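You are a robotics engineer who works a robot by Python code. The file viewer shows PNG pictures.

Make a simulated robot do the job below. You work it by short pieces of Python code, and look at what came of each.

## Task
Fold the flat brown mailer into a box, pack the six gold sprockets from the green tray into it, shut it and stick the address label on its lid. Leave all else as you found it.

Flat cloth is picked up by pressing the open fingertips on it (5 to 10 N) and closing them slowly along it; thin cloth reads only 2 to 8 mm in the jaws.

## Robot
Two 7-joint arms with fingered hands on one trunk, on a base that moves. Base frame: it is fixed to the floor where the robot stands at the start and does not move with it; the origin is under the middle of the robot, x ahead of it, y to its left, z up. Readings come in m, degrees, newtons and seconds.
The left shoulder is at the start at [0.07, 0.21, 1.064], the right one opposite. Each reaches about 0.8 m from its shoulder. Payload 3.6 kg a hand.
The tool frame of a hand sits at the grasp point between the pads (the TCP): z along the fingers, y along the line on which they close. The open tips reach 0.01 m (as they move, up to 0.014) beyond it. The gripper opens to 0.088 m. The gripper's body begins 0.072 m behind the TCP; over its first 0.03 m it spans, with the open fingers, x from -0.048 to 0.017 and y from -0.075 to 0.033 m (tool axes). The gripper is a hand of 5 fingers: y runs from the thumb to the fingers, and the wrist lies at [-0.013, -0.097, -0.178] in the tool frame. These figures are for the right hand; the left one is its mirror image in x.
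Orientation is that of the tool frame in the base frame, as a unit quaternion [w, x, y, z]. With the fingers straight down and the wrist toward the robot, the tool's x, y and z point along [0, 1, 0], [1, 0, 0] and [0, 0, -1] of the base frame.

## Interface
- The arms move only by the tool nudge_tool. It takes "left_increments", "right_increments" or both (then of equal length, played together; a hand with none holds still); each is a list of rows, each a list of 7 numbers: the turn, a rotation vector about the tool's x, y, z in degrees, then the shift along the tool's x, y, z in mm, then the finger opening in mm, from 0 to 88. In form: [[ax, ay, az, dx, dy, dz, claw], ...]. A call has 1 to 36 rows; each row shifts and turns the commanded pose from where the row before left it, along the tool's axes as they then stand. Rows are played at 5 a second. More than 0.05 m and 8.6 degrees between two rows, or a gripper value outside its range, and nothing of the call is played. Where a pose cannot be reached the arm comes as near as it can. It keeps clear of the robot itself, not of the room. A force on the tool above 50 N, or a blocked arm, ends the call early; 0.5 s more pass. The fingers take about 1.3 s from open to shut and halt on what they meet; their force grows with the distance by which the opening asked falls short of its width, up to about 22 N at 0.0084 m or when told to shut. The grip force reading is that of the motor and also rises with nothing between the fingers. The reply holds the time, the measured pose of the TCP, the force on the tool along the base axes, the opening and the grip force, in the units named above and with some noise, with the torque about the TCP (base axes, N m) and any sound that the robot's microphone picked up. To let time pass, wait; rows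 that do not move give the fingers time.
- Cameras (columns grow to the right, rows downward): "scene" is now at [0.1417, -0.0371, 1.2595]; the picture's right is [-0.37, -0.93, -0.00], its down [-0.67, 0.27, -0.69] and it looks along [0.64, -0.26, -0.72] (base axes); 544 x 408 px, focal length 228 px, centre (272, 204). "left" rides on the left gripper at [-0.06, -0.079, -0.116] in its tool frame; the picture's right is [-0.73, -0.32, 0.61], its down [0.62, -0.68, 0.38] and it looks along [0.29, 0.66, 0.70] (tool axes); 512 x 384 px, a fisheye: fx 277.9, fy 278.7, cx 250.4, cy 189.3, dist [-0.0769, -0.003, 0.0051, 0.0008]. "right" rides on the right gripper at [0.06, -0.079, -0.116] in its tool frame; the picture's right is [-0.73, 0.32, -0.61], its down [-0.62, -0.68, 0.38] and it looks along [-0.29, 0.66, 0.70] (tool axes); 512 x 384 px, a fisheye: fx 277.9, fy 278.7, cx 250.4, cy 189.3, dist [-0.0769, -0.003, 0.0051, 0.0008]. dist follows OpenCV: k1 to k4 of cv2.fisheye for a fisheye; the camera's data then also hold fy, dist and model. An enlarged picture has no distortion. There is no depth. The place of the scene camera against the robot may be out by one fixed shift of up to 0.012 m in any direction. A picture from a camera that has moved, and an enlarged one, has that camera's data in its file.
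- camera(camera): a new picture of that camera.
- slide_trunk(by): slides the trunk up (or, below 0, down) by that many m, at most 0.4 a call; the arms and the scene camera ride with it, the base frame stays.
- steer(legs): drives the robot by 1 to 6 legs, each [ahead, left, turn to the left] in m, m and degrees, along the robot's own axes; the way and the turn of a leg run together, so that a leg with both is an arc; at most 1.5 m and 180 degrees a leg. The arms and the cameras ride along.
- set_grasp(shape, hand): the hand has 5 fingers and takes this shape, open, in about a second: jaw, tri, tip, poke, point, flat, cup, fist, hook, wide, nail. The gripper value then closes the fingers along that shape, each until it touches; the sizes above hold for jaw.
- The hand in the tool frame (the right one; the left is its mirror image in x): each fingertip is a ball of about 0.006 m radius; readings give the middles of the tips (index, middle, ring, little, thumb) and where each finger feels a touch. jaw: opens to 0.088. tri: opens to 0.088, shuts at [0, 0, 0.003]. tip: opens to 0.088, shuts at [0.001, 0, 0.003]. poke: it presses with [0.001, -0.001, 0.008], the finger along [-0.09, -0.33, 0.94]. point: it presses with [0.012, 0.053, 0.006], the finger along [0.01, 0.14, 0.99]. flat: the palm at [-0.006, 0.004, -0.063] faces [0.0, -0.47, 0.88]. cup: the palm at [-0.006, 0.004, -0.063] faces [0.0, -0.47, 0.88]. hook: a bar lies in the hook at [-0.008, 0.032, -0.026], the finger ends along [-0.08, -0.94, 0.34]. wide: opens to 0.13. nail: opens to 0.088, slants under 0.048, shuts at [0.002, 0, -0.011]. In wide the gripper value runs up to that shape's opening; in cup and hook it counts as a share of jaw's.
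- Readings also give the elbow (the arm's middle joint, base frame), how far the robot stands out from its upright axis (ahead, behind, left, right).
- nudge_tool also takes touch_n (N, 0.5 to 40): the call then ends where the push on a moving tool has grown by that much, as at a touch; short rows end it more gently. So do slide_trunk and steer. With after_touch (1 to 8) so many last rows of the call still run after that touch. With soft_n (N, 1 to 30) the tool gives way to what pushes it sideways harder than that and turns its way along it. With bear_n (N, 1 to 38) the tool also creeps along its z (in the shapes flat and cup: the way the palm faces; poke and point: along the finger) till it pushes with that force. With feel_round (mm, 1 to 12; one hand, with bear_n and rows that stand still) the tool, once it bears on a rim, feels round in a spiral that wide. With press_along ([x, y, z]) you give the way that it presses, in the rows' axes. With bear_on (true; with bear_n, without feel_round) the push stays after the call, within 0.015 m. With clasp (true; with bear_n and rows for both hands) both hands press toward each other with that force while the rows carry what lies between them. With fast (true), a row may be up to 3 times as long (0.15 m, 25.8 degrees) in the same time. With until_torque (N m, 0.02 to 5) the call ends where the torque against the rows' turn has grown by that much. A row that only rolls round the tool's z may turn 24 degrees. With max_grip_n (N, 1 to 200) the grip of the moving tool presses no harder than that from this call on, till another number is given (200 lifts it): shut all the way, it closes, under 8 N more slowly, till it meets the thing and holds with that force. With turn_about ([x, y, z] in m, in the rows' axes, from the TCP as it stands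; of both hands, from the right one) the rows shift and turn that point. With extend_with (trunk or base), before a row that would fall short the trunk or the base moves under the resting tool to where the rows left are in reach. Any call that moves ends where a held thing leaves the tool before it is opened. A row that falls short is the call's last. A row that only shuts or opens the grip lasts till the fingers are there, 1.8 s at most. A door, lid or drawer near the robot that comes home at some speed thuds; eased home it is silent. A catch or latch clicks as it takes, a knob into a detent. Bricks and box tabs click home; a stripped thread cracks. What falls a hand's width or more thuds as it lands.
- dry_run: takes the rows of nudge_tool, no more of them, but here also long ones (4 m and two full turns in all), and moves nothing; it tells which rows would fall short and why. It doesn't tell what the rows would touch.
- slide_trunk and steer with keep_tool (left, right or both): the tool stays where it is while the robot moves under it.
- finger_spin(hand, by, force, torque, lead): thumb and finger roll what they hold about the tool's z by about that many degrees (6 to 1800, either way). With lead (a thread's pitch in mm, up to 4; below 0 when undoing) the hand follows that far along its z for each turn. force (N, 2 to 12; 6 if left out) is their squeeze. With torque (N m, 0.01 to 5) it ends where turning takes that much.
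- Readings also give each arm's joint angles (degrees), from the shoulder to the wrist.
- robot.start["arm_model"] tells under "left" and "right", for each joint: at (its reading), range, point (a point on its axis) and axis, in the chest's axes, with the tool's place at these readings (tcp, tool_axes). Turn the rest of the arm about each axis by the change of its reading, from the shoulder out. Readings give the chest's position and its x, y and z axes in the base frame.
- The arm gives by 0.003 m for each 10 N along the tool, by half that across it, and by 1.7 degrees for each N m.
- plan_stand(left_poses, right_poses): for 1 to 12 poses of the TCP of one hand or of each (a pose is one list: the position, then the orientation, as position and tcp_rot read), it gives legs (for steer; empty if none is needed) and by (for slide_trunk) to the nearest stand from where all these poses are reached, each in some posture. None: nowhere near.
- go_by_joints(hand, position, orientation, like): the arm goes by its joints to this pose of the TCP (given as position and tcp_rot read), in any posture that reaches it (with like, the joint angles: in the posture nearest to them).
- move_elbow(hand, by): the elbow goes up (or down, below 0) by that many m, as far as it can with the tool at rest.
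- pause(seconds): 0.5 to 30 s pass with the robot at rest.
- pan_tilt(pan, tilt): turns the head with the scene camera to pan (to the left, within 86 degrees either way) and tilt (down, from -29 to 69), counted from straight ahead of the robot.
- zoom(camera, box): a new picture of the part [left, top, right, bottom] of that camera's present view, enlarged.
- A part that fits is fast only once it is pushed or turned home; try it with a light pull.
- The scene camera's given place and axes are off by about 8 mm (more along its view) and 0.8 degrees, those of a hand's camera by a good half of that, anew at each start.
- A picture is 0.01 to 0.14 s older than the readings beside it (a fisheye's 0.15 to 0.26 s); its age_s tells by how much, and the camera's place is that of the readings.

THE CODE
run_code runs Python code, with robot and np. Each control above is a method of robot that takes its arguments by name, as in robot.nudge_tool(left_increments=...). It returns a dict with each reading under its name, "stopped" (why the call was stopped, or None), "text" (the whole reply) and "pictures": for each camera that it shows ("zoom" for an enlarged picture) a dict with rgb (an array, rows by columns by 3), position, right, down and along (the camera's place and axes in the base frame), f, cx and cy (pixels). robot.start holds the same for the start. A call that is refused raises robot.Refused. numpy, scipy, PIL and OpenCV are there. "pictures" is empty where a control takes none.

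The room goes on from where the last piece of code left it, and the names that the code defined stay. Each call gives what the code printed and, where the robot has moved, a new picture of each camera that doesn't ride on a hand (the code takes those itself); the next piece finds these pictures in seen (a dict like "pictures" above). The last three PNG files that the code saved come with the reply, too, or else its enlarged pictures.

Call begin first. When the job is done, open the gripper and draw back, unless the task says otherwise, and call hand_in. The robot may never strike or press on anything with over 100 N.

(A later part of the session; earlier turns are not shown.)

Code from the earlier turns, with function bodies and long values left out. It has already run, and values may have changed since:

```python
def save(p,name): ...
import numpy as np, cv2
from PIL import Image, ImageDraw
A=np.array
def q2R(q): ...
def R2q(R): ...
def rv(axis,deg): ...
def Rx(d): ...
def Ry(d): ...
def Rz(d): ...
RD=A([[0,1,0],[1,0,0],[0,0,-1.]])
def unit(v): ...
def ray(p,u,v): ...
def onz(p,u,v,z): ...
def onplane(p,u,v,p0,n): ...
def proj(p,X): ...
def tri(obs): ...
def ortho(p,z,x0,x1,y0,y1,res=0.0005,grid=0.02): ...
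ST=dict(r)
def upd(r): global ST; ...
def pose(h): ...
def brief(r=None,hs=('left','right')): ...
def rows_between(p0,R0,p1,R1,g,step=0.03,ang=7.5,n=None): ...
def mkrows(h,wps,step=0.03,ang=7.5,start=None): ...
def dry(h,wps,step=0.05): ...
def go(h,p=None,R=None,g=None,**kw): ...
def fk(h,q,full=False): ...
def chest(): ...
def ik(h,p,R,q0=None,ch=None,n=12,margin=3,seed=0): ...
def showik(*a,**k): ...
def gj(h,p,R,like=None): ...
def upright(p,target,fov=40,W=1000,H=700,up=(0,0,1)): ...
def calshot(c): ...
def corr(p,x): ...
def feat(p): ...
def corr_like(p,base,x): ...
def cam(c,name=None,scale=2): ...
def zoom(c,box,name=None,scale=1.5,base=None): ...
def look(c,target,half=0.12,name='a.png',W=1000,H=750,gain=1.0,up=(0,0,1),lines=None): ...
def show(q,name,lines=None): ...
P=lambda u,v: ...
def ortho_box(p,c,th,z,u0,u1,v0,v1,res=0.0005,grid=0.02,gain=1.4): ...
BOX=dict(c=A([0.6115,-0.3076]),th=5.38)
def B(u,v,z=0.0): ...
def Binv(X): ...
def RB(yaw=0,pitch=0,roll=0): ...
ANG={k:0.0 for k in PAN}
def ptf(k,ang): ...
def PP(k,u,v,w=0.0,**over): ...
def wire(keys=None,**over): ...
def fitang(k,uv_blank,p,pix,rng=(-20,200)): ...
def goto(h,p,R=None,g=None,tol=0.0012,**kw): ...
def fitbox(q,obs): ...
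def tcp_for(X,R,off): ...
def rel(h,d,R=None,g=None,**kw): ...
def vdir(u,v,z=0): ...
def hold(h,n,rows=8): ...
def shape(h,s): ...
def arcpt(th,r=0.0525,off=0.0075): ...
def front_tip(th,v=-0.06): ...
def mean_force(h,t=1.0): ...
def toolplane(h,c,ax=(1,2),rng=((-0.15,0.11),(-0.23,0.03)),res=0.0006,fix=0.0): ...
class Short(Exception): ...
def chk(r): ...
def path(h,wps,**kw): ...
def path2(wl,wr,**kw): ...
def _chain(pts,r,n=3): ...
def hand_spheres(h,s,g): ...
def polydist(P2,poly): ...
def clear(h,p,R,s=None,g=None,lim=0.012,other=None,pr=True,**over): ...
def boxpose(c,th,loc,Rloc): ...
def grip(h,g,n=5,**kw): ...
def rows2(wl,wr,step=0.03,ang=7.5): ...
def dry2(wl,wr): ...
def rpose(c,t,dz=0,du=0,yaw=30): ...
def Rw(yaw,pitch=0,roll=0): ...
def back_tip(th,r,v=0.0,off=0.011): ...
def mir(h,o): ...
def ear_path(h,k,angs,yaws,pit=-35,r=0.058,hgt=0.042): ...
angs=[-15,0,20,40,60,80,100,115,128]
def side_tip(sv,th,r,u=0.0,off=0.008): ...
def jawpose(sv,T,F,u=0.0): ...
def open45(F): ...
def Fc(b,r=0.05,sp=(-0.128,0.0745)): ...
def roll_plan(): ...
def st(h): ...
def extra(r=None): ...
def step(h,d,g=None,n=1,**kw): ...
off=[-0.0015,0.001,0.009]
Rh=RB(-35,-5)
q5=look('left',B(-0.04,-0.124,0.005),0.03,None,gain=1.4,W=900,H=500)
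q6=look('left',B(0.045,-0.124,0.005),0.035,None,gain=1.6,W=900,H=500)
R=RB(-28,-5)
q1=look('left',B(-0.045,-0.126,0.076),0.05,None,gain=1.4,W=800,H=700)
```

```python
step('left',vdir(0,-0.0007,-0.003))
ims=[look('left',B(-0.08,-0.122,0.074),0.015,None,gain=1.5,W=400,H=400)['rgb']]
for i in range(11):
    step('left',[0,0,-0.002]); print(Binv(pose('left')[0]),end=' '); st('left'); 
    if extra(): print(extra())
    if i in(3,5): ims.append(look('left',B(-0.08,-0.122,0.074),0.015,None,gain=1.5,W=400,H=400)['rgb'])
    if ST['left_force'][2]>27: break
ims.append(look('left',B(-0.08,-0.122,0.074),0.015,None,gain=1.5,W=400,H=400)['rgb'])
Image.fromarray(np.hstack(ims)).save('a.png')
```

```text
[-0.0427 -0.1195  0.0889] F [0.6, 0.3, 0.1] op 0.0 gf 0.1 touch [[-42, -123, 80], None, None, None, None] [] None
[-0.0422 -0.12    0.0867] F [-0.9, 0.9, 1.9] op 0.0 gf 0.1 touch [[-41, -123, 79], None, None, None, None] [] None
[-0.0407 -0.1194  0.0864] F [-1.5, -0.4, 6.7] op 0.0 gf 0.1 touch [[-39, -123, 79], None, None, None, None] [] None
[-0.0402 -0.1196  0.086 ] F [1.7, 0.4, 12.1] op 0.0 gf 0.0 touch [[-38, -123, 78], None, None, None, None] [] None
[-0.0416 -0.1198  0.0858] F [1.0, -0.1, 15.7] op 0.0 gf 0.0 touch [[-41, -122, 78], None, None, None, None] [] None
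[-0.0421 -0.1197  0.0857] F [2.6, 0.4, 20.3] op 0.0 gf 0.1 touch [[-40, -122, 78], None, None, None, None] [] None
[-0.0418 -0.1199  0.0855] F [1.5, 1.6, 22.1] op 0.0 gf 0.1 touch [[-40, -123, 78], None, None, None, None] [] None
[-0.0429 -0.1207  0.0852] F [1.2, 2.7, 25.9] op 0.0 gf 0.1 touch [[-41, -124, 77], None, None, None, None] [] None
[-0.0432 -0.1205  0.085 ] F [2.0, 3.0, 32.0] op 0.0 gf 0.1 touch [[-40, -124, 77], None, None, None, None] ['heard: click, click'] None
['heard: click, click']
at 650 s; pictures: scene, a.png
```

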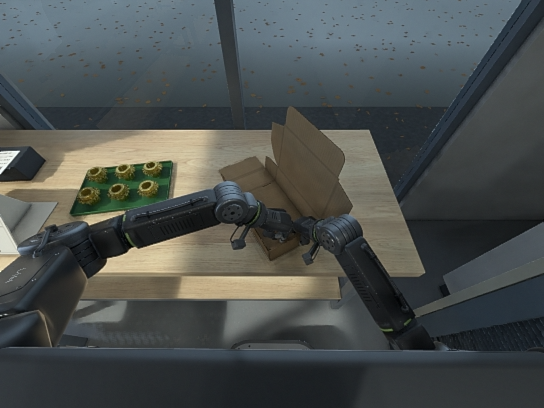

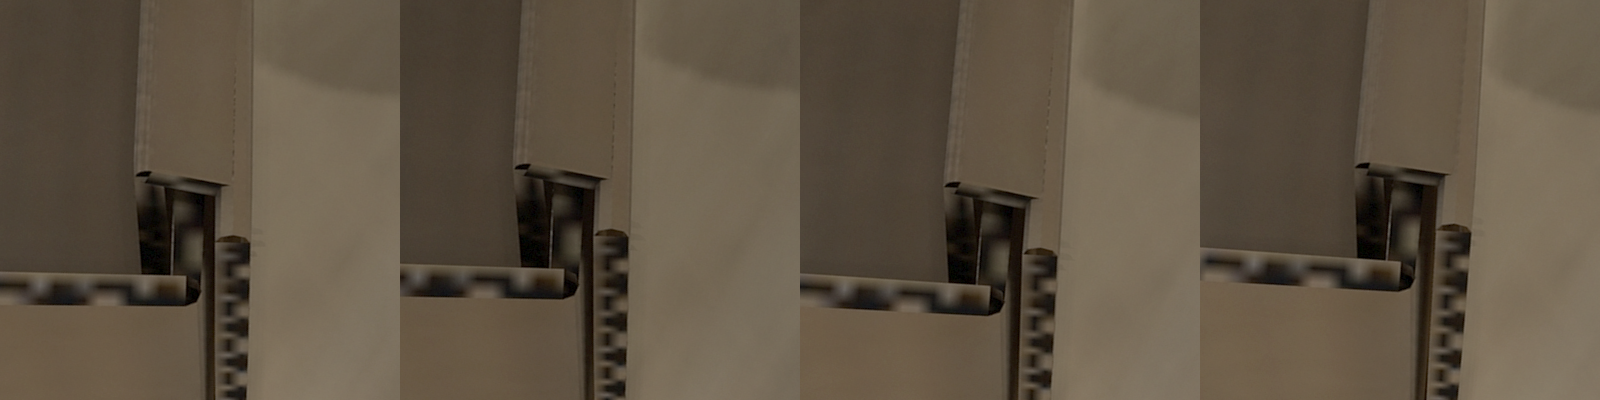

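```python
step('left',[0,0,-0.002]); st('left')
grip('right',14,4); st('right'); print(extra())
grip('right',40,4); st('right'); print(extra())
step('left',[0,0,0.02],n=5); print(extra()); rel('left',[0,0,0.03],quiet=True)
rel('right',[0,0,0.075],quiet=True); print(extra())
go('left',B(-0.005,0.03,0.11),Rh,quiet=True); go('left',B(-0.005,0.03,0.025),Rh,quiet=True)
q5=look('left',B(-0.04,-0.12,0.005),0.035,None,gain=1.4,W=900,H=400)
q6=look('left',B(-0.0,-0.124,0.03),0.11,None,gain=1.4,W=900,H=600)
Image.fromarray(np.vstack([q5['rgb'],q6['rgb']])).save('a.png')
```

```text
F [1.5, 3.3, 36.2] op 0.0 gf 0.0 touch [[-41, -124, 77], None, None, None, None] [] None
right p [0.538, -0.3783, 0.831] q [0.001, 0.467, 0.884, -0.002] F [-0.1, 0.1, 0.4] op 0.0127 gf 0.1
   None ['time: 653.3', "right joints allow a turn about the tool's z of: [50.0, -190.0]"]
None
F [-0.1, 0.1, 0.4] op 0.0127 gf 0.1 touch [] [] None
[]
right p [0.5379, -0.3783, 0.831] q [0.001, 0.467, 0.884, -0.002] F [-0.4, 0.3, -0.4] op 0.0391 gf 0.2
   None ['time: 654.9', "right joints allow a turn about the tool's z of: [50.0, -190.0]"]
None
F [-0.4, 0.3, -0.4] op 0.0391 gf 0.2 touch [] [] None
[]
[]
[]
at 663 s; pictures: scene, a.png
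```

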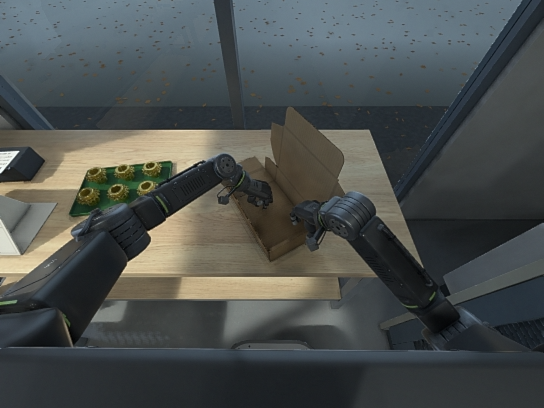

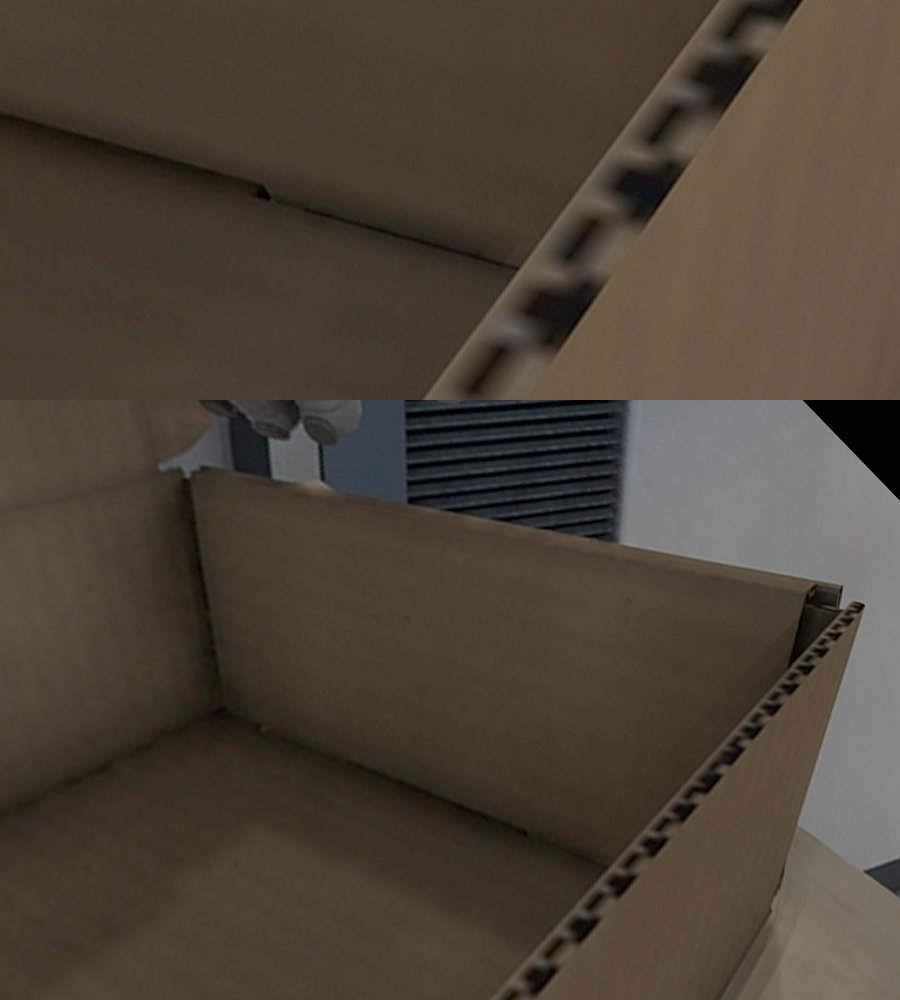

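```python
go('left',B(-0.03,0.03,0.13),Rh,quiet=True)
go('right',[0.44,-0.60,0.98],Rw(35,-15),quiet=True)
ANG.update(F=86,K=87,FR=90,KR=90,lid=-2)
q=look('scene',B(0.0,0.0,0.06),0.33,'a.png',gain=1.3,lines=None)
```

```text
at 668 s; pictures: scene, a.png
```

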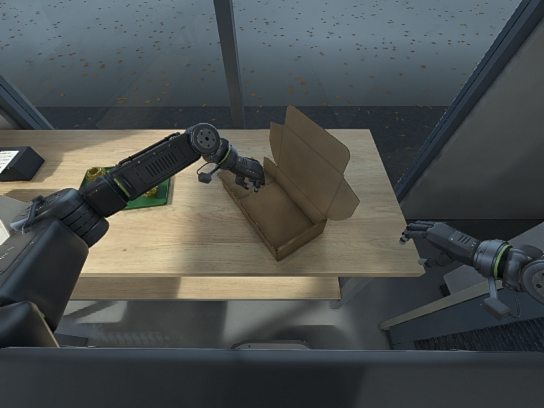

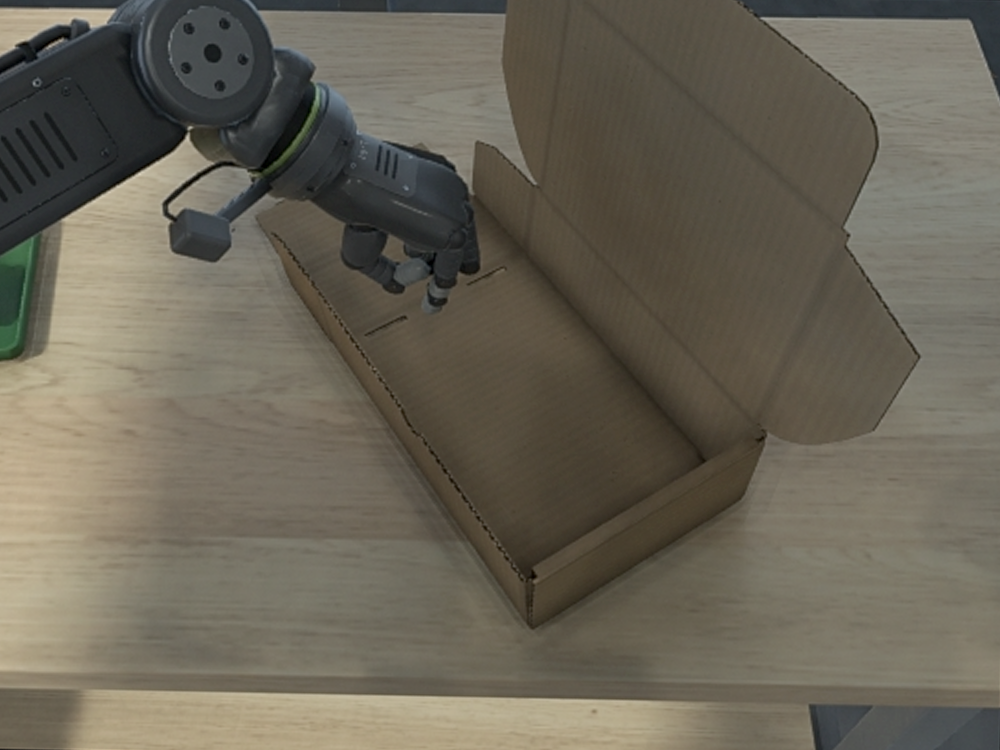

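```python
fitbox(q,[('base',(.045,.1245),(487,276)),('base',(-.045,.1245),(386,326)),('IL',(-.079,.281),(255,216)),('base',(-.0855,-.1325),(532,626)),('base',(.0855,-.1325),(743,497))])
print(fitang('F',(-.147,0),q,(410,428)),fitang('K',(.139,.208),q,(477,142)),fitang('lid',(.294,-.183),q,(920,356),(-30,30)))
shape('left','jaw')
c0,th0=BOX['c'].copy(),BOX['th']
loc=[-0.0845-0.0035,0.06,0.052]; Rloc=Ry(-15)@RD
p0,R0=boxpose(c0,th0,loc,Rloc)
traj=[(A([0.64,-0.30]),-35),(A([0.63,-0.29]),-10),(A([0.63,-0.28]),10),(A([0.63,-0.27]),28)]
dry('left',[(p0+[0,0,0.055],R0),(p0,R0)]+[boxpose(c,t,loc,Rloc) for c,t in traj]);
```

```text
{'c': array([ 0.6407, -0.3083]), 'th': np.float64(-55.60121408401262)} [ 0.  -1.  -0.2 -0.9 -0.7 -1.5  0.2  2.7  0.4 -0.8]
(np.float64(84.0), 1.340287083327376) (np.float64(85.5), 2.335453792432811) (np.float64(-4.0), 2.201402035353292)
every row is in reach
left fingertips at the last pose, as now bent (base frame): [[0.569, -0.239, 0.863], [0.563, -0.226, 0.861], [0.556, -0.214, 0.864], [0.541, -0.207, 0.876], [0.483, -0.279, 0.838]]
at 669 s; pictures: scene
```

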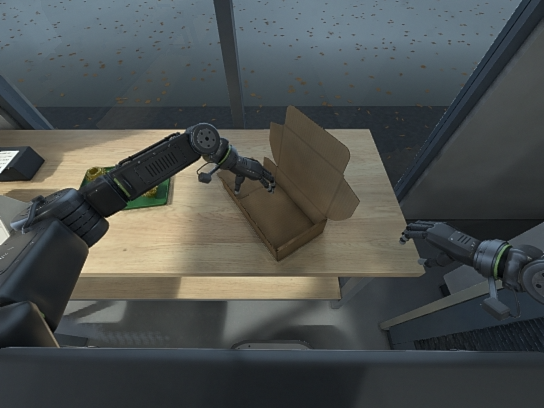

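```python
traj=[(A([0.64,-0.305]),-35),(A([0.63,-0.30]),-10),(A([0.62,-0.30]),10),(A([0.60,-0.30]),28)]
r=dry('left',[(p0+[0,0,0.055],R0),(p0,R0)]+[boxpose(c,t,loc,Rloc) for c,t in traj])
if 'every row' not in r['text']: traj=traj[:3]
path('left',[(p0+[0,0,0.07],R0,45)],quiet=True); grip('left',45,3); goto('left',p0,R0)
grip('left',0)
path('left',[boxpose(c,t,loc,Rloc) for c,t in traj],step=0.006,ang=2.5); print(extra())
BOX.update(c=traj[-1][0],th=traj[-1][1])
q=look('scene',B(0.0,0.03,0.06),0.35,'a.png',gain=1.3,lines=wire())
```

```text
left hand would fall short: row 10 (row 10: the arm would meet the robot's body; short by 0.005 m and 2.0 degrees; the last pose is in reach with the trunk moved by -0.15 m; with extend_with the robot looks for a place from which the rows are in reach)
left fingertips at the last pose, as now bent (base frame): [[0.539, -0.269, 0.863], [0.534, -0.256, 0.862], [0.528, -0.243, 0.865], [0.515, -0.235, 0.88], [0.452, -0.309, 0.839]]
left p [0.6413, -0.2, 0.9236] q [0.126, 0.947, 0.293, 0.038] F [1.0, -0.3, 0.4] op 0.0456 gf 0.1
   None ['time: 673.8', "left joints allow a turn about the tool's z of: [150.0, -70.0]"]
None
left p [0.6399, -0.2015, 0.8521] q [0.126, 0.947, 0.294, 0.038] F [-0.1, 0.7, 0.0] op 0.0457 gf 0.0
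   None ['time: 675.6', "left joints allow a turn about the tool's z of: [150.0, 0.0]"]
left p [0.64, -0.202, 0.8522] q [0.125, 0.947, 0.293, 0.038] F [-0.4, 0.3, 0.0] op 0.0 gf 22.4
   None ['time: 678.5', "left joints allow a turn about the tool's z of: [150.0, 0.0]"]
[[-0.006, -0.0003, 0.0037], [0.0074, -0.0016, 0.0008], [0.0232, -0.0028, 0.0001], [0.0347, -0.002, -0.0114], [-0.001, -0.0041, 0.0034]]
left p [0.5243, -0.2562, 0.8529] q [0.084, 0.638, 0.759, 0.102] F [0.4, -0.3, 1.9] op 0.0 gf 22.1
   None ['time: 684.6', "left joints allow a turn about the tool's z of: [310.0, -20.0]"]
[]
at 685 s; pictures: scene, a.png
```

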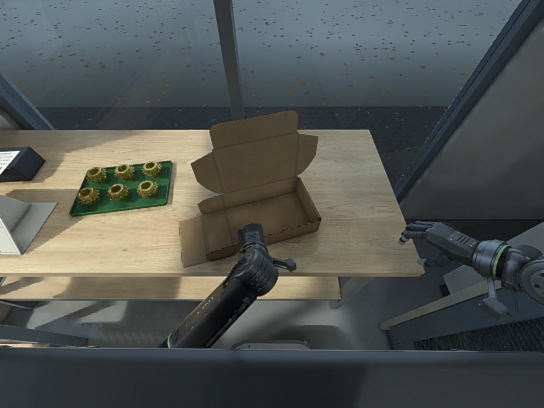

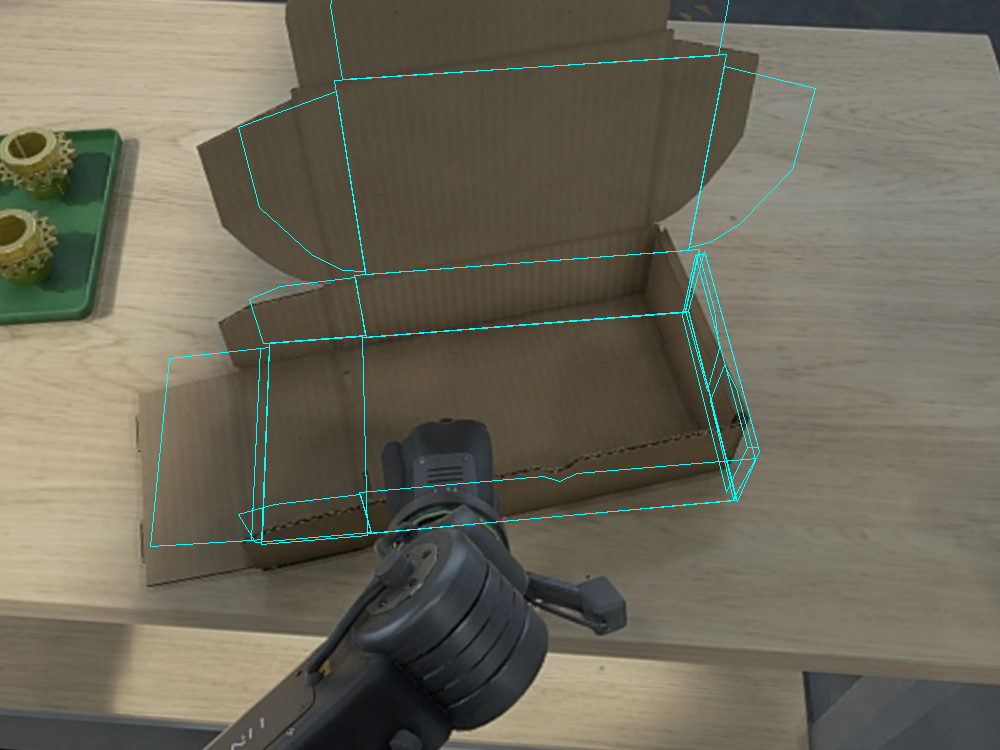

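```python
for tgt,yaw in [([0.485,-0.275,0.8525],22),([0.49,-0.26,0.8525],22),([0.495,-0.25,0.8525],20)]:
    W=[([0.52,-0.26,0.8525],Rz(yaw)@Rloc),(tgt,Rz(yaw)@Rloc)]
    r=dry('left',W+[(A(tgt)+[0,0,0.06],)])
    if 'every row' in r['text']: break
else: W=W[:1]
path('left',W,step=0.006,ang=2.5)
grip('left',45,4); rel('left',[0,0,0.06],quiet=True)
go('left',[0.47,-0.08,0.98],Rw(-30,-20),quiet=True)
q=look('scene',B(-0.02,0.03,0.06),0.35,'a.png',gain=1.3)
```

```text
left hand would fall short: row 4 (row 4: the arm would meet the robot's body; short by 0.022 m and 0.0 degrees; the last pose is in reach with the trunk moved by -0.05 m; with extend_with the robot looks for a place from which the rows are in reach)
left fingertips at the last pose, as now bent (base frame): [[0.489, -0.278, 0.908], [0.483, -0.264, 0.91], [0.476, -0.252, 0.911], [0.469, -0.243, 0.921], [0.478, -0.277, 0.907]]
left hand would fall short: row 4 (row 4: the arm would meet the robot's body; short by 0.01 m and 0.0 degrees; the last pose is in reach with the trunk moved by -0.05 m; with extend_with the robot looks for a place from which the rows are in reach)
left fingertips at the last pose, as now bent (base frame): [[0.494, -0.263, 0.908], [0.488, -0.249, 0.91], [0.481, -0.237, 0.911], [0.474, -0.228, 0.921], [0.483, -0.262, 0.907]]
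every row is in reach
left fingertips at the last pose, as now bent (base frame): [[0.499, -0.253, 0.908], [0.494, -0.239, 0.91], [0.487, -0.227, 0.911], [0.48, -0.217, 0.921], [0.488, -0.252, 0.907]]
left p [0.4935, -0.2493, 0.8522] q [0.074, 0.571, 0.811, 0.106] F [0.0, -2.0, 1.8] op 0.0 gf 21.5
   None ['time: 687.7', "left joints allow a turn about the tool's z of: [320.0, -10.0]"]
left p [0.494, -0.25, 0.8501] q [0.074, 0.571, 0.811, 0.108] F [-1.1, 0.0, 0.1] op 0.0444 gf 0.0
   None ['time: 690.1', "left joints allow a turn about the tool's z of: [320.0, -10.0]"]
None
left p [0.4845, -0.1857, 0.9378] q [0.105, 0.693, 0.705, 0.104] F [0.4, 0.3, -0.3] op 0.0445 gf 0.0
right p [0.4401, -0.6011, 0.9787] q [0.061, 0.456, 0.88, 0.119] F [0.2, -0.1, -0.3] op 0.0391 gf 0.1
   None ['time: 692.2', 'left hand out of reach, approached as far as the arm can: row 3 (row 3: joint 4 at its end (1 is at the shoulder); short by 0.009 m and 2.0 degrees)', "left joints allow a turn about the tool's z of: [0.0, -30.0]"]
Traceback (most recent call last):
  File "code97", line 9, in <module>
    go('left',[0.47,-0.08,0.98],Rw(-30,-20),quiet=True)
    ~~^^^^^^^^^^^^^^^^^^^^^^^^^^^^^^^^^^^^^^^^^^^^^^^^^
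  File "code3", line 100, in go
    def go(h,p=None,R=None,g=None,**kw): return path(h,[(p,R,g)],**kw)
                                                ~~~~^^^^^^^^^^^^^^^^^^
  File "code43", line 8, in path
    def path(h,wps,**kw): return chk(_path(h,wps,**kw))
                                 ~~~^^^^^^^^^^^^^^^^^^^
  File "code43", line 5, in chk
    brief(r); raise Short()
              ^^^^^^^^^^^^^
Short
at 692 s; pictures: scene
```

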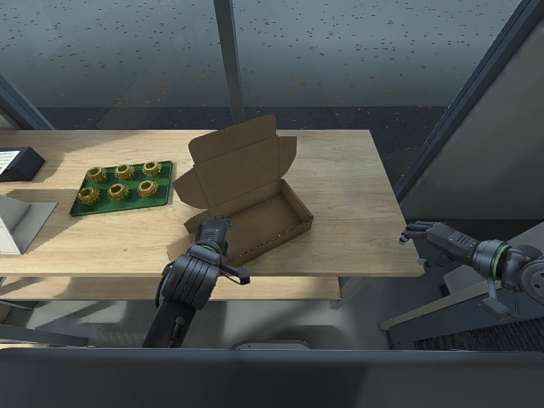

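```python
W=[([0.52,-0.10,0.93],Rw(-25,-15)),([0.52,0.08,0.93],Rw(-40,-20))]
r=dry('left',W)
if 'every row' in r['text']: path('left',W); print(ST['left_joint angles'],ST['left_elbow'])
q=look('scene',[0.58,-0.26,0.85],0.33,'a.png',gain=1.3)
```

```text
every row is in reach
left fingertips at the last pose, as now bent (base frame): [[0.539, 0.058, 0.935], [0.547, 0.07, 0.935], [0.556, 0.081, 0.938], [0.562, 0.091, 0.948], [0.5, 0.097, 0.916]]
left p [0.5209, 0.0818, 0.9286] q [0.161, 0.892, 0.417, 0.073] F [-0.1, 0.0, 0.5] op 0.0445 gf 0.1
   None ['time: 695.3', "left joints allow a turn about the tool's z of: [70.0, -20.0]"]
[-35.2, 61.8, 22.3, 106.4, 111.9, -41.1, -61.4] [0.1213, 0.1842, 1.1146]
at 695 s; pictures: scene, a.png
```

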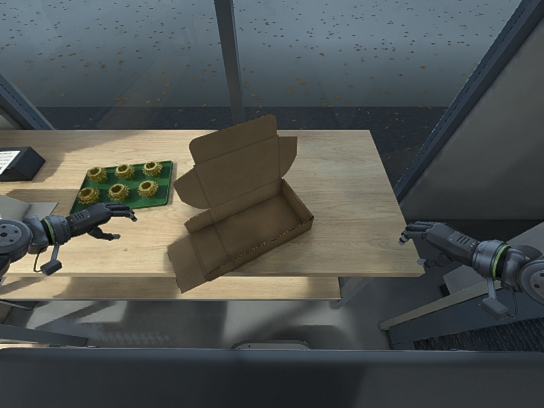

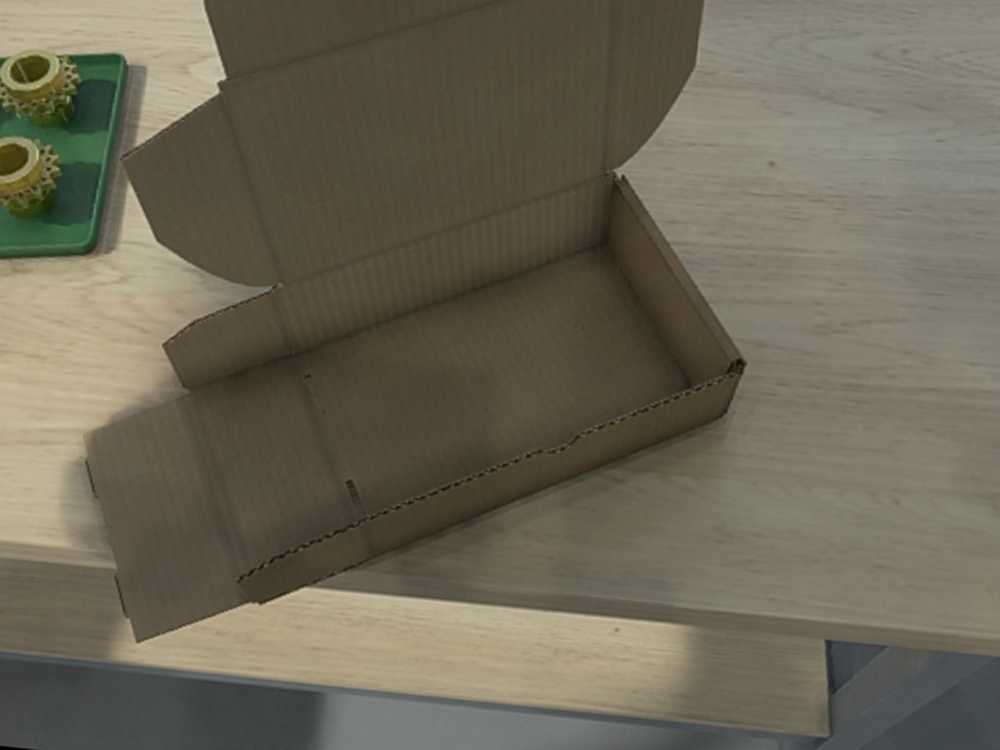

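```python
BOX.update(c=A([0.595,-0.265]),th=29)
fitbox(q,[('IL',(-.079,.281),(137,641)),('IL',(.079,.281),(83,437)),('base',(-.0855,-.1325),(725,416)),('base',(-.028,.1245),(350,482)),('base',(.062,.1245),(307,375))])
print(fitang('F',(-.147,0),q,(561,447)),fitang('K',(.139,.208),q,(163,343)),fitang('lid',(.294,.183),q,(121,158),(-30,30)))
```

```text
{'c': array([ 0.6004, -0.2594]), 'th': np.float64(29.78731588123026)} [ 0.1  2.1 -0.2 -2.3  0.6 -0.6 -0.8 -0.6  0.2  0.8]
(np.float64(86.5), 1.5162645979436566) (np.float64(82.5), 2.2502451397609367) (np.float64(-4.0), 1.0413689493466307)
at 695 s; pictures: none, as the robot has not moved
```

```python
ANG.update(F=87,K=87)
WF=ear_path('left','FL',angs,[-y for y in [72,72,75,80,85,90,95,100,105]])
WK=ear_path('left','KL',angs,[-y for y in [100,100,98,95,92,90,85,80,75]])
dry('left',[(WF[0][0]+vdir(0.10,0.07,0.05),WF[0][1]),(WF[0][0]+vdir(0,0.045,0.0),WF[0][1])]+WF)
dry('left',[(WK[0][0]+vdir(0,0.05,0.0),WK[0][1])]+WK)
WJ=[jawpose(1,T,F) for T,F in roll_plan()]
dry('left',WJ);
```

```text
every row is in reach
left fingertips at the last pose, as now bent (base frame): [[0.521, -0.173, 0.829], [0.535, -0.169, 0.829], [0.548, -0.165, 0.832], [0.558, -0.157, 0.84], [0.514, -0.125, 0.797]]
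every row is in reach
left fingertips at the last pose, as now bent (base frame): [[0.573, -0.14, 0.829], [0.583, -0.129, 0.829], [0.592, -0.119, 0.832], [0.597, -0.107, 0.841], [0.543, -0.102, 0.797]]
every row is in reach
left fingertips at the last pose, as now bent (base frame): [[0.539, -0.182, 0.831], [0.551, -0.175, 0.831], [0.563, -0.169, 0.834], [0.574, -0.164, 0.844], [0.515, -0.13, 0.832]]
at 695 s; pictures: scene
```

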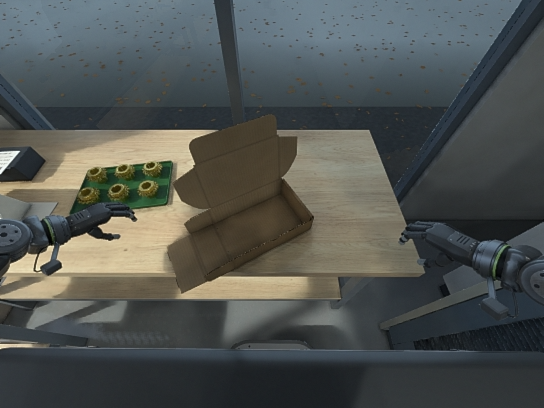

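```python
ANG.update(F=86.5,K=84,lid=-4)
Rh=RB(20,-5); ph=B(-0.003,-0.04,0.012); clear('right',ph,Rh,'jaw',0,lim=0.025)
grip('right',0,3)
path('right',[(B(-0.10,-0.10,0.15),Rh),(B(-0.003,-0.04,0.12),Rh)],quiet=True)
goto('right',B(-0.003,-0.04,0.022),Rh); go('right',ph,step=0.004,quiet=True); hold('right',20)
shape('left','point'); upd(robot.pause(seconds=1))
WF=ear_path('left','FL',angs,[-y for y in [72,72,75,80,85,90,95,100,105]])
for a,w in zip(angs,WF): print(a,end=''); clear('left',*w,lim=0.008,other=pose('right'),FL=max(a,0))
app=[(WF[0][0]+vdir(0.08,0.07,0.04),WF[0][1]),(WF[0][0]+vdir(0,0.045,0.0),WF[0][1])]
r=dry('left',app+WF)
if 'every row' in r['text']:
    path('left',app+WF[:1],quiet=True)
    path('left',WF[1:],step=0.008); print(ST.get('left_touch'))
    path('left',WF[-2:3:-1]+[(WF[4][0]+vdir(0.02,0.04,0),WF[4][1])],step=0.01,quiet=True)
    q=look('scene',B(0.0,0.10,0.04),0.2,'a.png',gain=1.4,lines=wire(FL=88))
```

```text
right thumb-base -1, index-base 1, middle-base 1, thumb-table 2, ring-base 4, index-table 4, middle-table 4, ring-table 7
right p [0.4397, -0.602, 0.9794] q [0.059, 0.456, 0.88, 0.118] F [0.6, 0.6, 0.3] op 0.0001 gf 22.1
   None ['time: 698.4', "right joints allow a turn about the tool's z of: [10.0, -220.0]"]
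None
right p [0.6179, -0.2967, 0.8219] q [0.016, 0.344, 0.938, 0.04] F [0.3, 0.5, -0.2] op 0.0001 gf 21.7
   None ['time: 703.1', "right joints allow a turn about the tool's z of: [70.0, -100.0]"]
hold right [-3.3, -3.6, 19.6] [0.6175, -0.2945, 0.8118] None
-15    left clear
0    left index-FL -1
20    left index-FL 0
40    left index-FL 0
60    left index-FL 0
80    left index-FL 1
100    left index-FL 1
115    left index-FL 1
128    left index-FL 1
every row is in reach
left fingertips at the last pose, as now bent (base frame): [[0.52, -0.19, 0.844], [0.52, -0.112, 0.85], [0.531, -0.105, 0.853], [0.54, -0.1, 0.856], [0.508, -0.157, 0.848]]
left p [0.5179, -0.1449, 0.8162] q [0.298, 0.946, 0.123, 0.038] F [-0.5, 0.6, 0.5] op 0.0808 gf 0.0
   None ['time: 717.4', "left joints allow a turn about the tool's z of: [130.0, -120.0]"]
[[-0.0147, 0.0573, 0.0046], None, None, None, None]
at 721 s; pictures: scene, a.png
```

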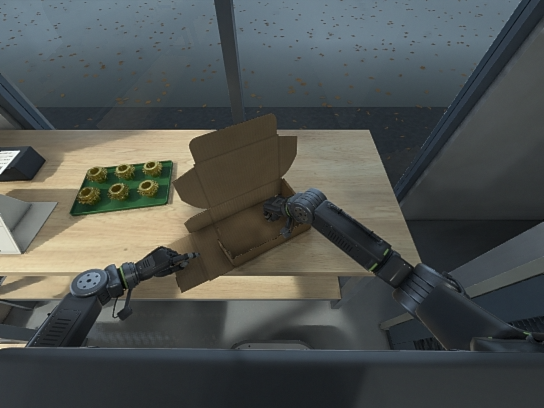

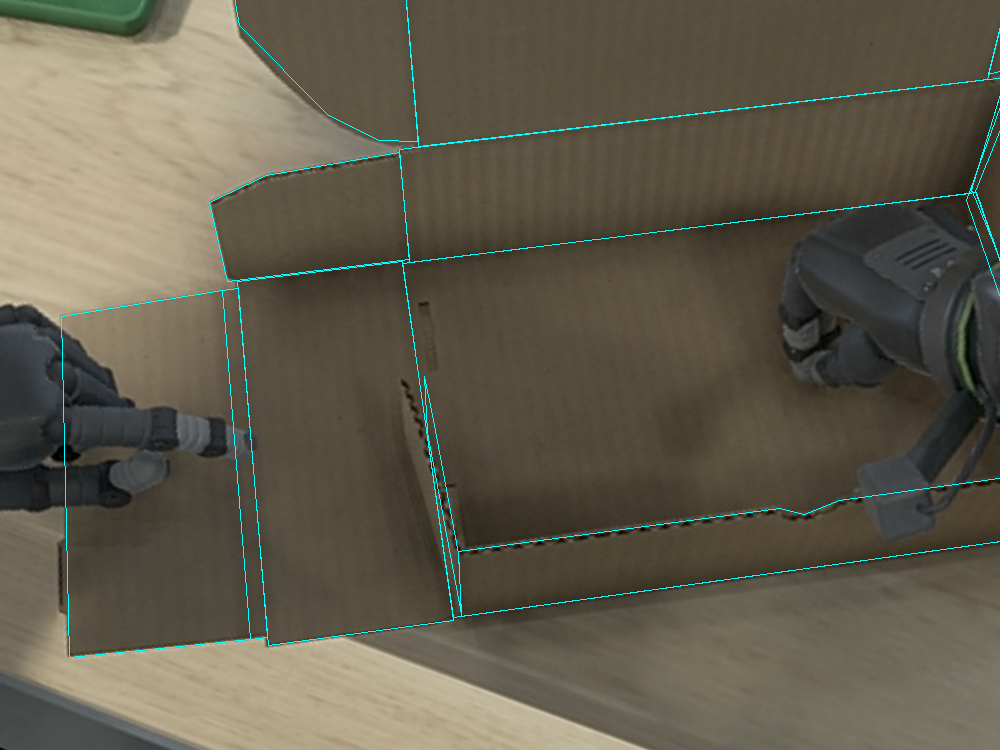

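```python
ANG.update(FL=82)
angs2=[-15,0,20,40,60,80,100,115,130]
WK=ear_path('left','KL',angs2,[-y for y in [100,100,98,95,92,90,85,80,75]])
for a,w in zip(angs2,WK): print(a,end=''); clear('left',*w,lim=0.008,other=pose('right'),KL=max(a,0))
p,R=pose('left')
app=[(p+vdir(0,0.04,0),R),(WK[0][0]+vdir(0,0.045,0.0),WK[0][1])]
names_,M=hand_spheres('left','point',0); Wp=M[:,:3]@app[1][1].T+app[1][0]; print('wrist,cam',Wp[0],Wp[3], 'max x',Wp[:,0].max())
r=dry('left',app+WK)
```

```text
-15    left clear
0    left index-KL 1
20    left index-KL 2
40    left index-KL 2
60    left index-KL 1
80    left index-KL 1
100    left index-KL 1
115    left index-KL 1
130    left index-KL 0
wrist,cam [0.5315 0.2135 0.9009] [0.4694 0.1558 0.8656] max x 0.6143679982901618
every row is in reach
left fingertips at the last pose, as now bent (base frame): [[0.585, -0.156, 0.848], [0.547, -0.089, 0.854], [0.553, -0.076, 0.857], [0.559, -0.068, 0.859], [0.559, -0.134, 0.852]]
at 721 s; pictures: scene
```

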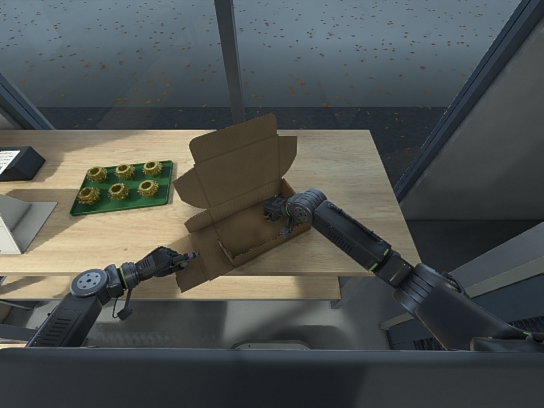

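```python
path('left',app+WK[:1],quiet=True)
path('left',WK[1:],step=0.008); print(ST.get('left_touch'))
path('left',WK[-2:3:-1]+[(WK[4][0]+vdir(-0.02,0.07,0.01),WK[4][1])],step=0.01,quiet=True)
ANG.update(KL=86)
q=look('scene',B(0.0,0.10,0.04),0.2,'a.png',gain=1.4,lines=wire())
shape('left','flat'); upd(robot.pause(seconds=1)); print(ST['left_fingertips'])
FTL=[0.009,0.089,-0.0157]
R0=RB(-70,-28)
W0=[(tcp_for(B(-0.09,0.31,0.05),R0,FTL),R0),(tcp_for(B(-0.09,0.31,-0.022),R0,FTL),R0),(tcp_for(B(-0.055,0.255,-0.022),R0,FTL),R0)]
for w in W0: clear('left',*w,lim=0.02)
R1=RB(-85,-28)
W1=[(tcp_for(side_tip(1,t,r_,u),R,FTL),R) for t,r_,u,R in [(10,0.12,-0.055,R0),(22,0.108,-0.04,R0),(40,0.098,-0.025,R1),(55,0.095,-0.015,R1),(62,0.093,-0.01,R1)]]
r=dry('left',W0+W1)
```

```text
left p [0.5658, -0.1151, 0.8198] q [0.275, 0.884, 0.36, 0.117] F [-1.2, 0.8, -0.6] op 0.0 gf 0.0
   None ['time: 729.1', "left joints allow a turn about the tool's z of: [270.0, -80.0]"]
[[-0.0094, 0.0592, 0.004], None, None, None, None]
[[-0.0104, 0.0809, -0.0207], [0.0097, 0.0898, -0.016], [0.0268, 0.0821, -0.0204], [0.0464, 0.0645, -0.0302], [-0.0354, 0.0474, -0.0391]]
    left clear
    left clear
    left index-IL 13, middle-IL 17
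every row is in reach
left fingertips at the last pose, as now bent (base frame): [[0.479, -0.11, 0.881], [0.5, -0.106, 0.882], [0.51, -0.09, 0.882], [0.514, -0.062, 0.882], [0.436, -0.092, 0.883]]
at 735 s; pictures: scene, a.png
```

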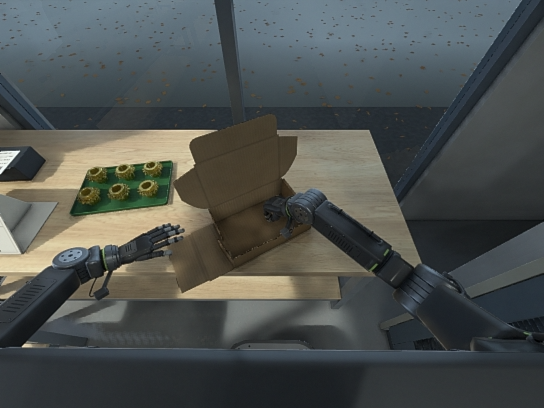

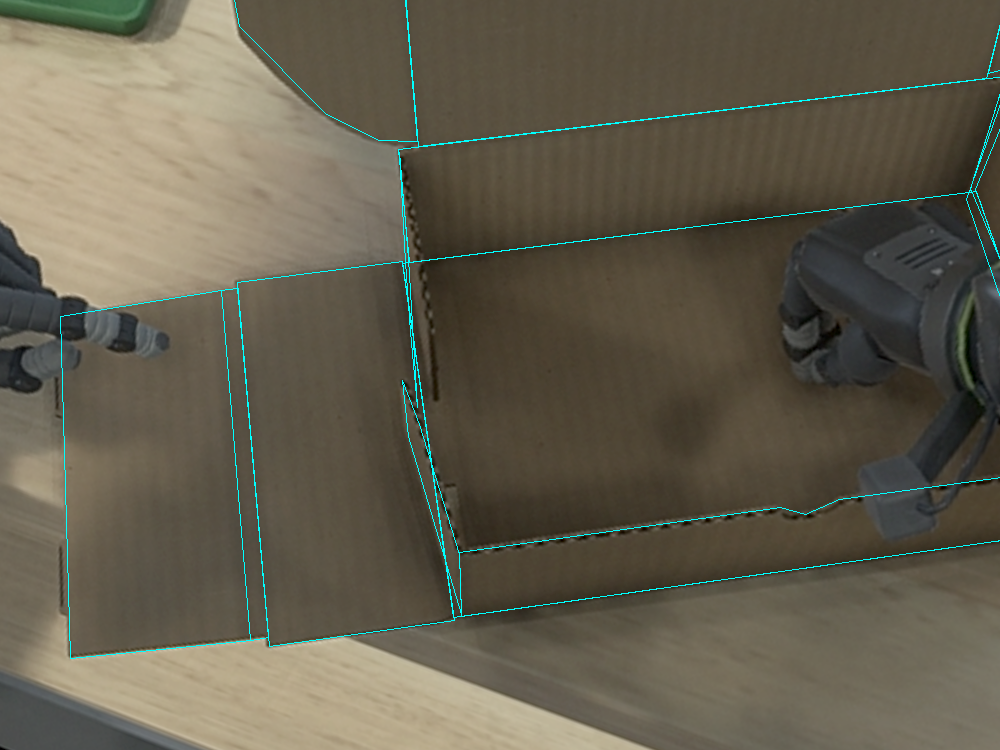

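```python
ANG.update(KL=90)
path('left',W0,quiet=True)
path('left',W1,step=0.008); print(ST.get('left_touch'))
q=look('scene',B(0.0,0.13,0.05),0.2,'b.png',gain=1.4,lines=wire(SL=62,PL=10,IL=10))
R2=RB(-90,-20)
path('left',[(tcp_for(side_tip(1,45,0.095,-0.01),R1,FTL),R1),(tcp_for(side_tip(1,30,0.095,-0.01),R1,FTL),R1)],step=0.01,quiet=True); print(ST.get('left_touch'))
q=look('scene',B(0.0,0.13,0.05),0.2,'a.png',gain=1.4,lines=wire(SL=42,PL=5,IL=5))
```

```text
left p [0.4541, -0.0537, 0.8264] q [0.229, 0.925, 0.293, 0.077] F [-0.5, 1.2, -0.7] op 0.0 gf 0.1
   None ['time: 743.2', "left joints allow a turn about the tool's z of: [230.0, -90.0]"]
[None, [0.0052, 0.096, -0.0165], None, None, None]
None
at 745 s; pictures: scene, b.png, a.png
```

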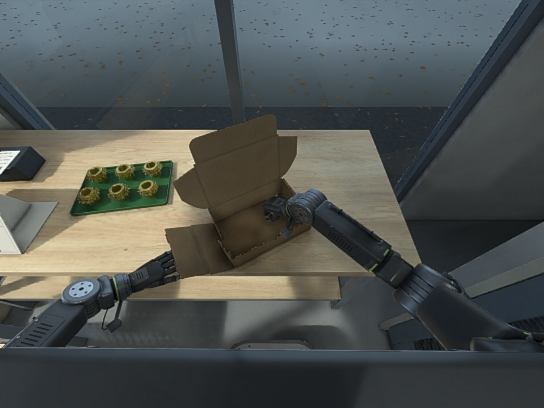

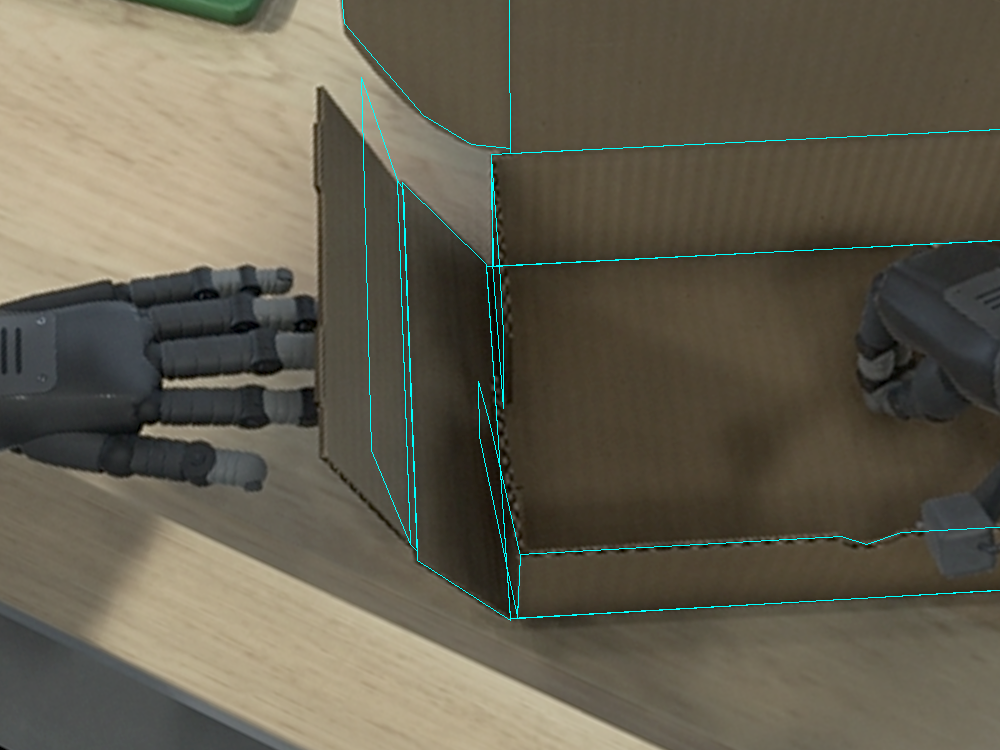

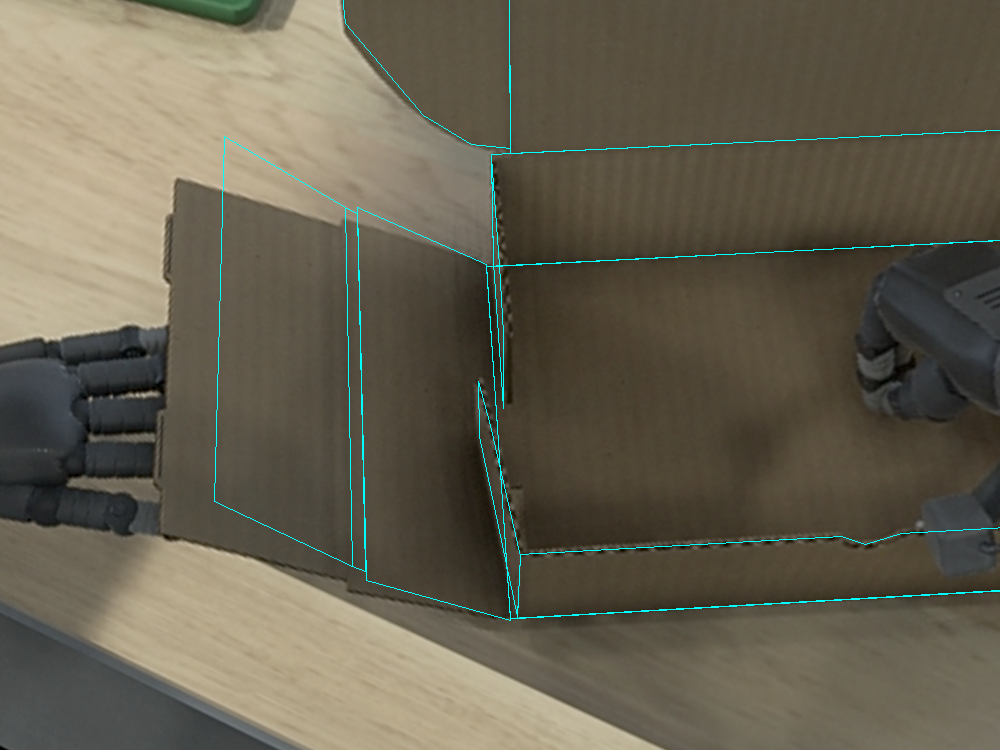

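```python
W=[(tcp_for(side_tip(1,t,r_,0.0),R2,FTL),R2) for t,r_ in [(25,0.08),(29,0.06),(40,0.056),(52,0.055),(65,0.054),(78,0.053),(88,0.053)]]
for w in W[:2]: clear('left',*w,lim=0.012,SL=33,PL=0,IL=0)
path('left',W,step=0.006); st('left')
step('left',vdir(0,-0.003,0)); st('left')
q=look('scene',B(0.0,0.13,0.05),0.2,'b.png',gain=1.4,lines=wire(SL=90,PL=2,IL=2))
path('left',[(tcp_for(side_tip(1,t,r_,0.0),R2,FTL),R2) for t,r_ in [(75,0.054),(55,0.056),(35,0.085)]],step=0.008,quiet=True)
rel('left',vdir(0,0.05,0.03),quiet=True)
shape('left','jaw')
q=look('scene',B(0.0,0.13,0.05),0.2,'a.png',gain=1.4,lines=wire(SL=55,PL=2,IL=2))
```

```text
left clear
    left ring-table 8, index-SL 9, index-PL 10, index-IL 11, middle-table 11, little-table 12, middle-SL 12
left p [0.4847, -0.0726, 0.8097] q [0.17, 0.951, 0.254, 0.042] F [-1.5, 1.9, -0.4] op 0.0 gf 0.2
   None ['time: 749.0', "left joints allow a turn about the tool's z of: [220.0, -20.0]"]
F [-1.5, 1.9, -0.4] op 0.0 gf 0.2 touch [None, [1, 134, 58], None, None, None] [] None
F [-1.3, 1.8, -1.0] op 0.0 gf 0.1 touch [None, [0, 130, 57], None, None, None] [] None
at 754 s; pictures: scene, b.png, a.png
```

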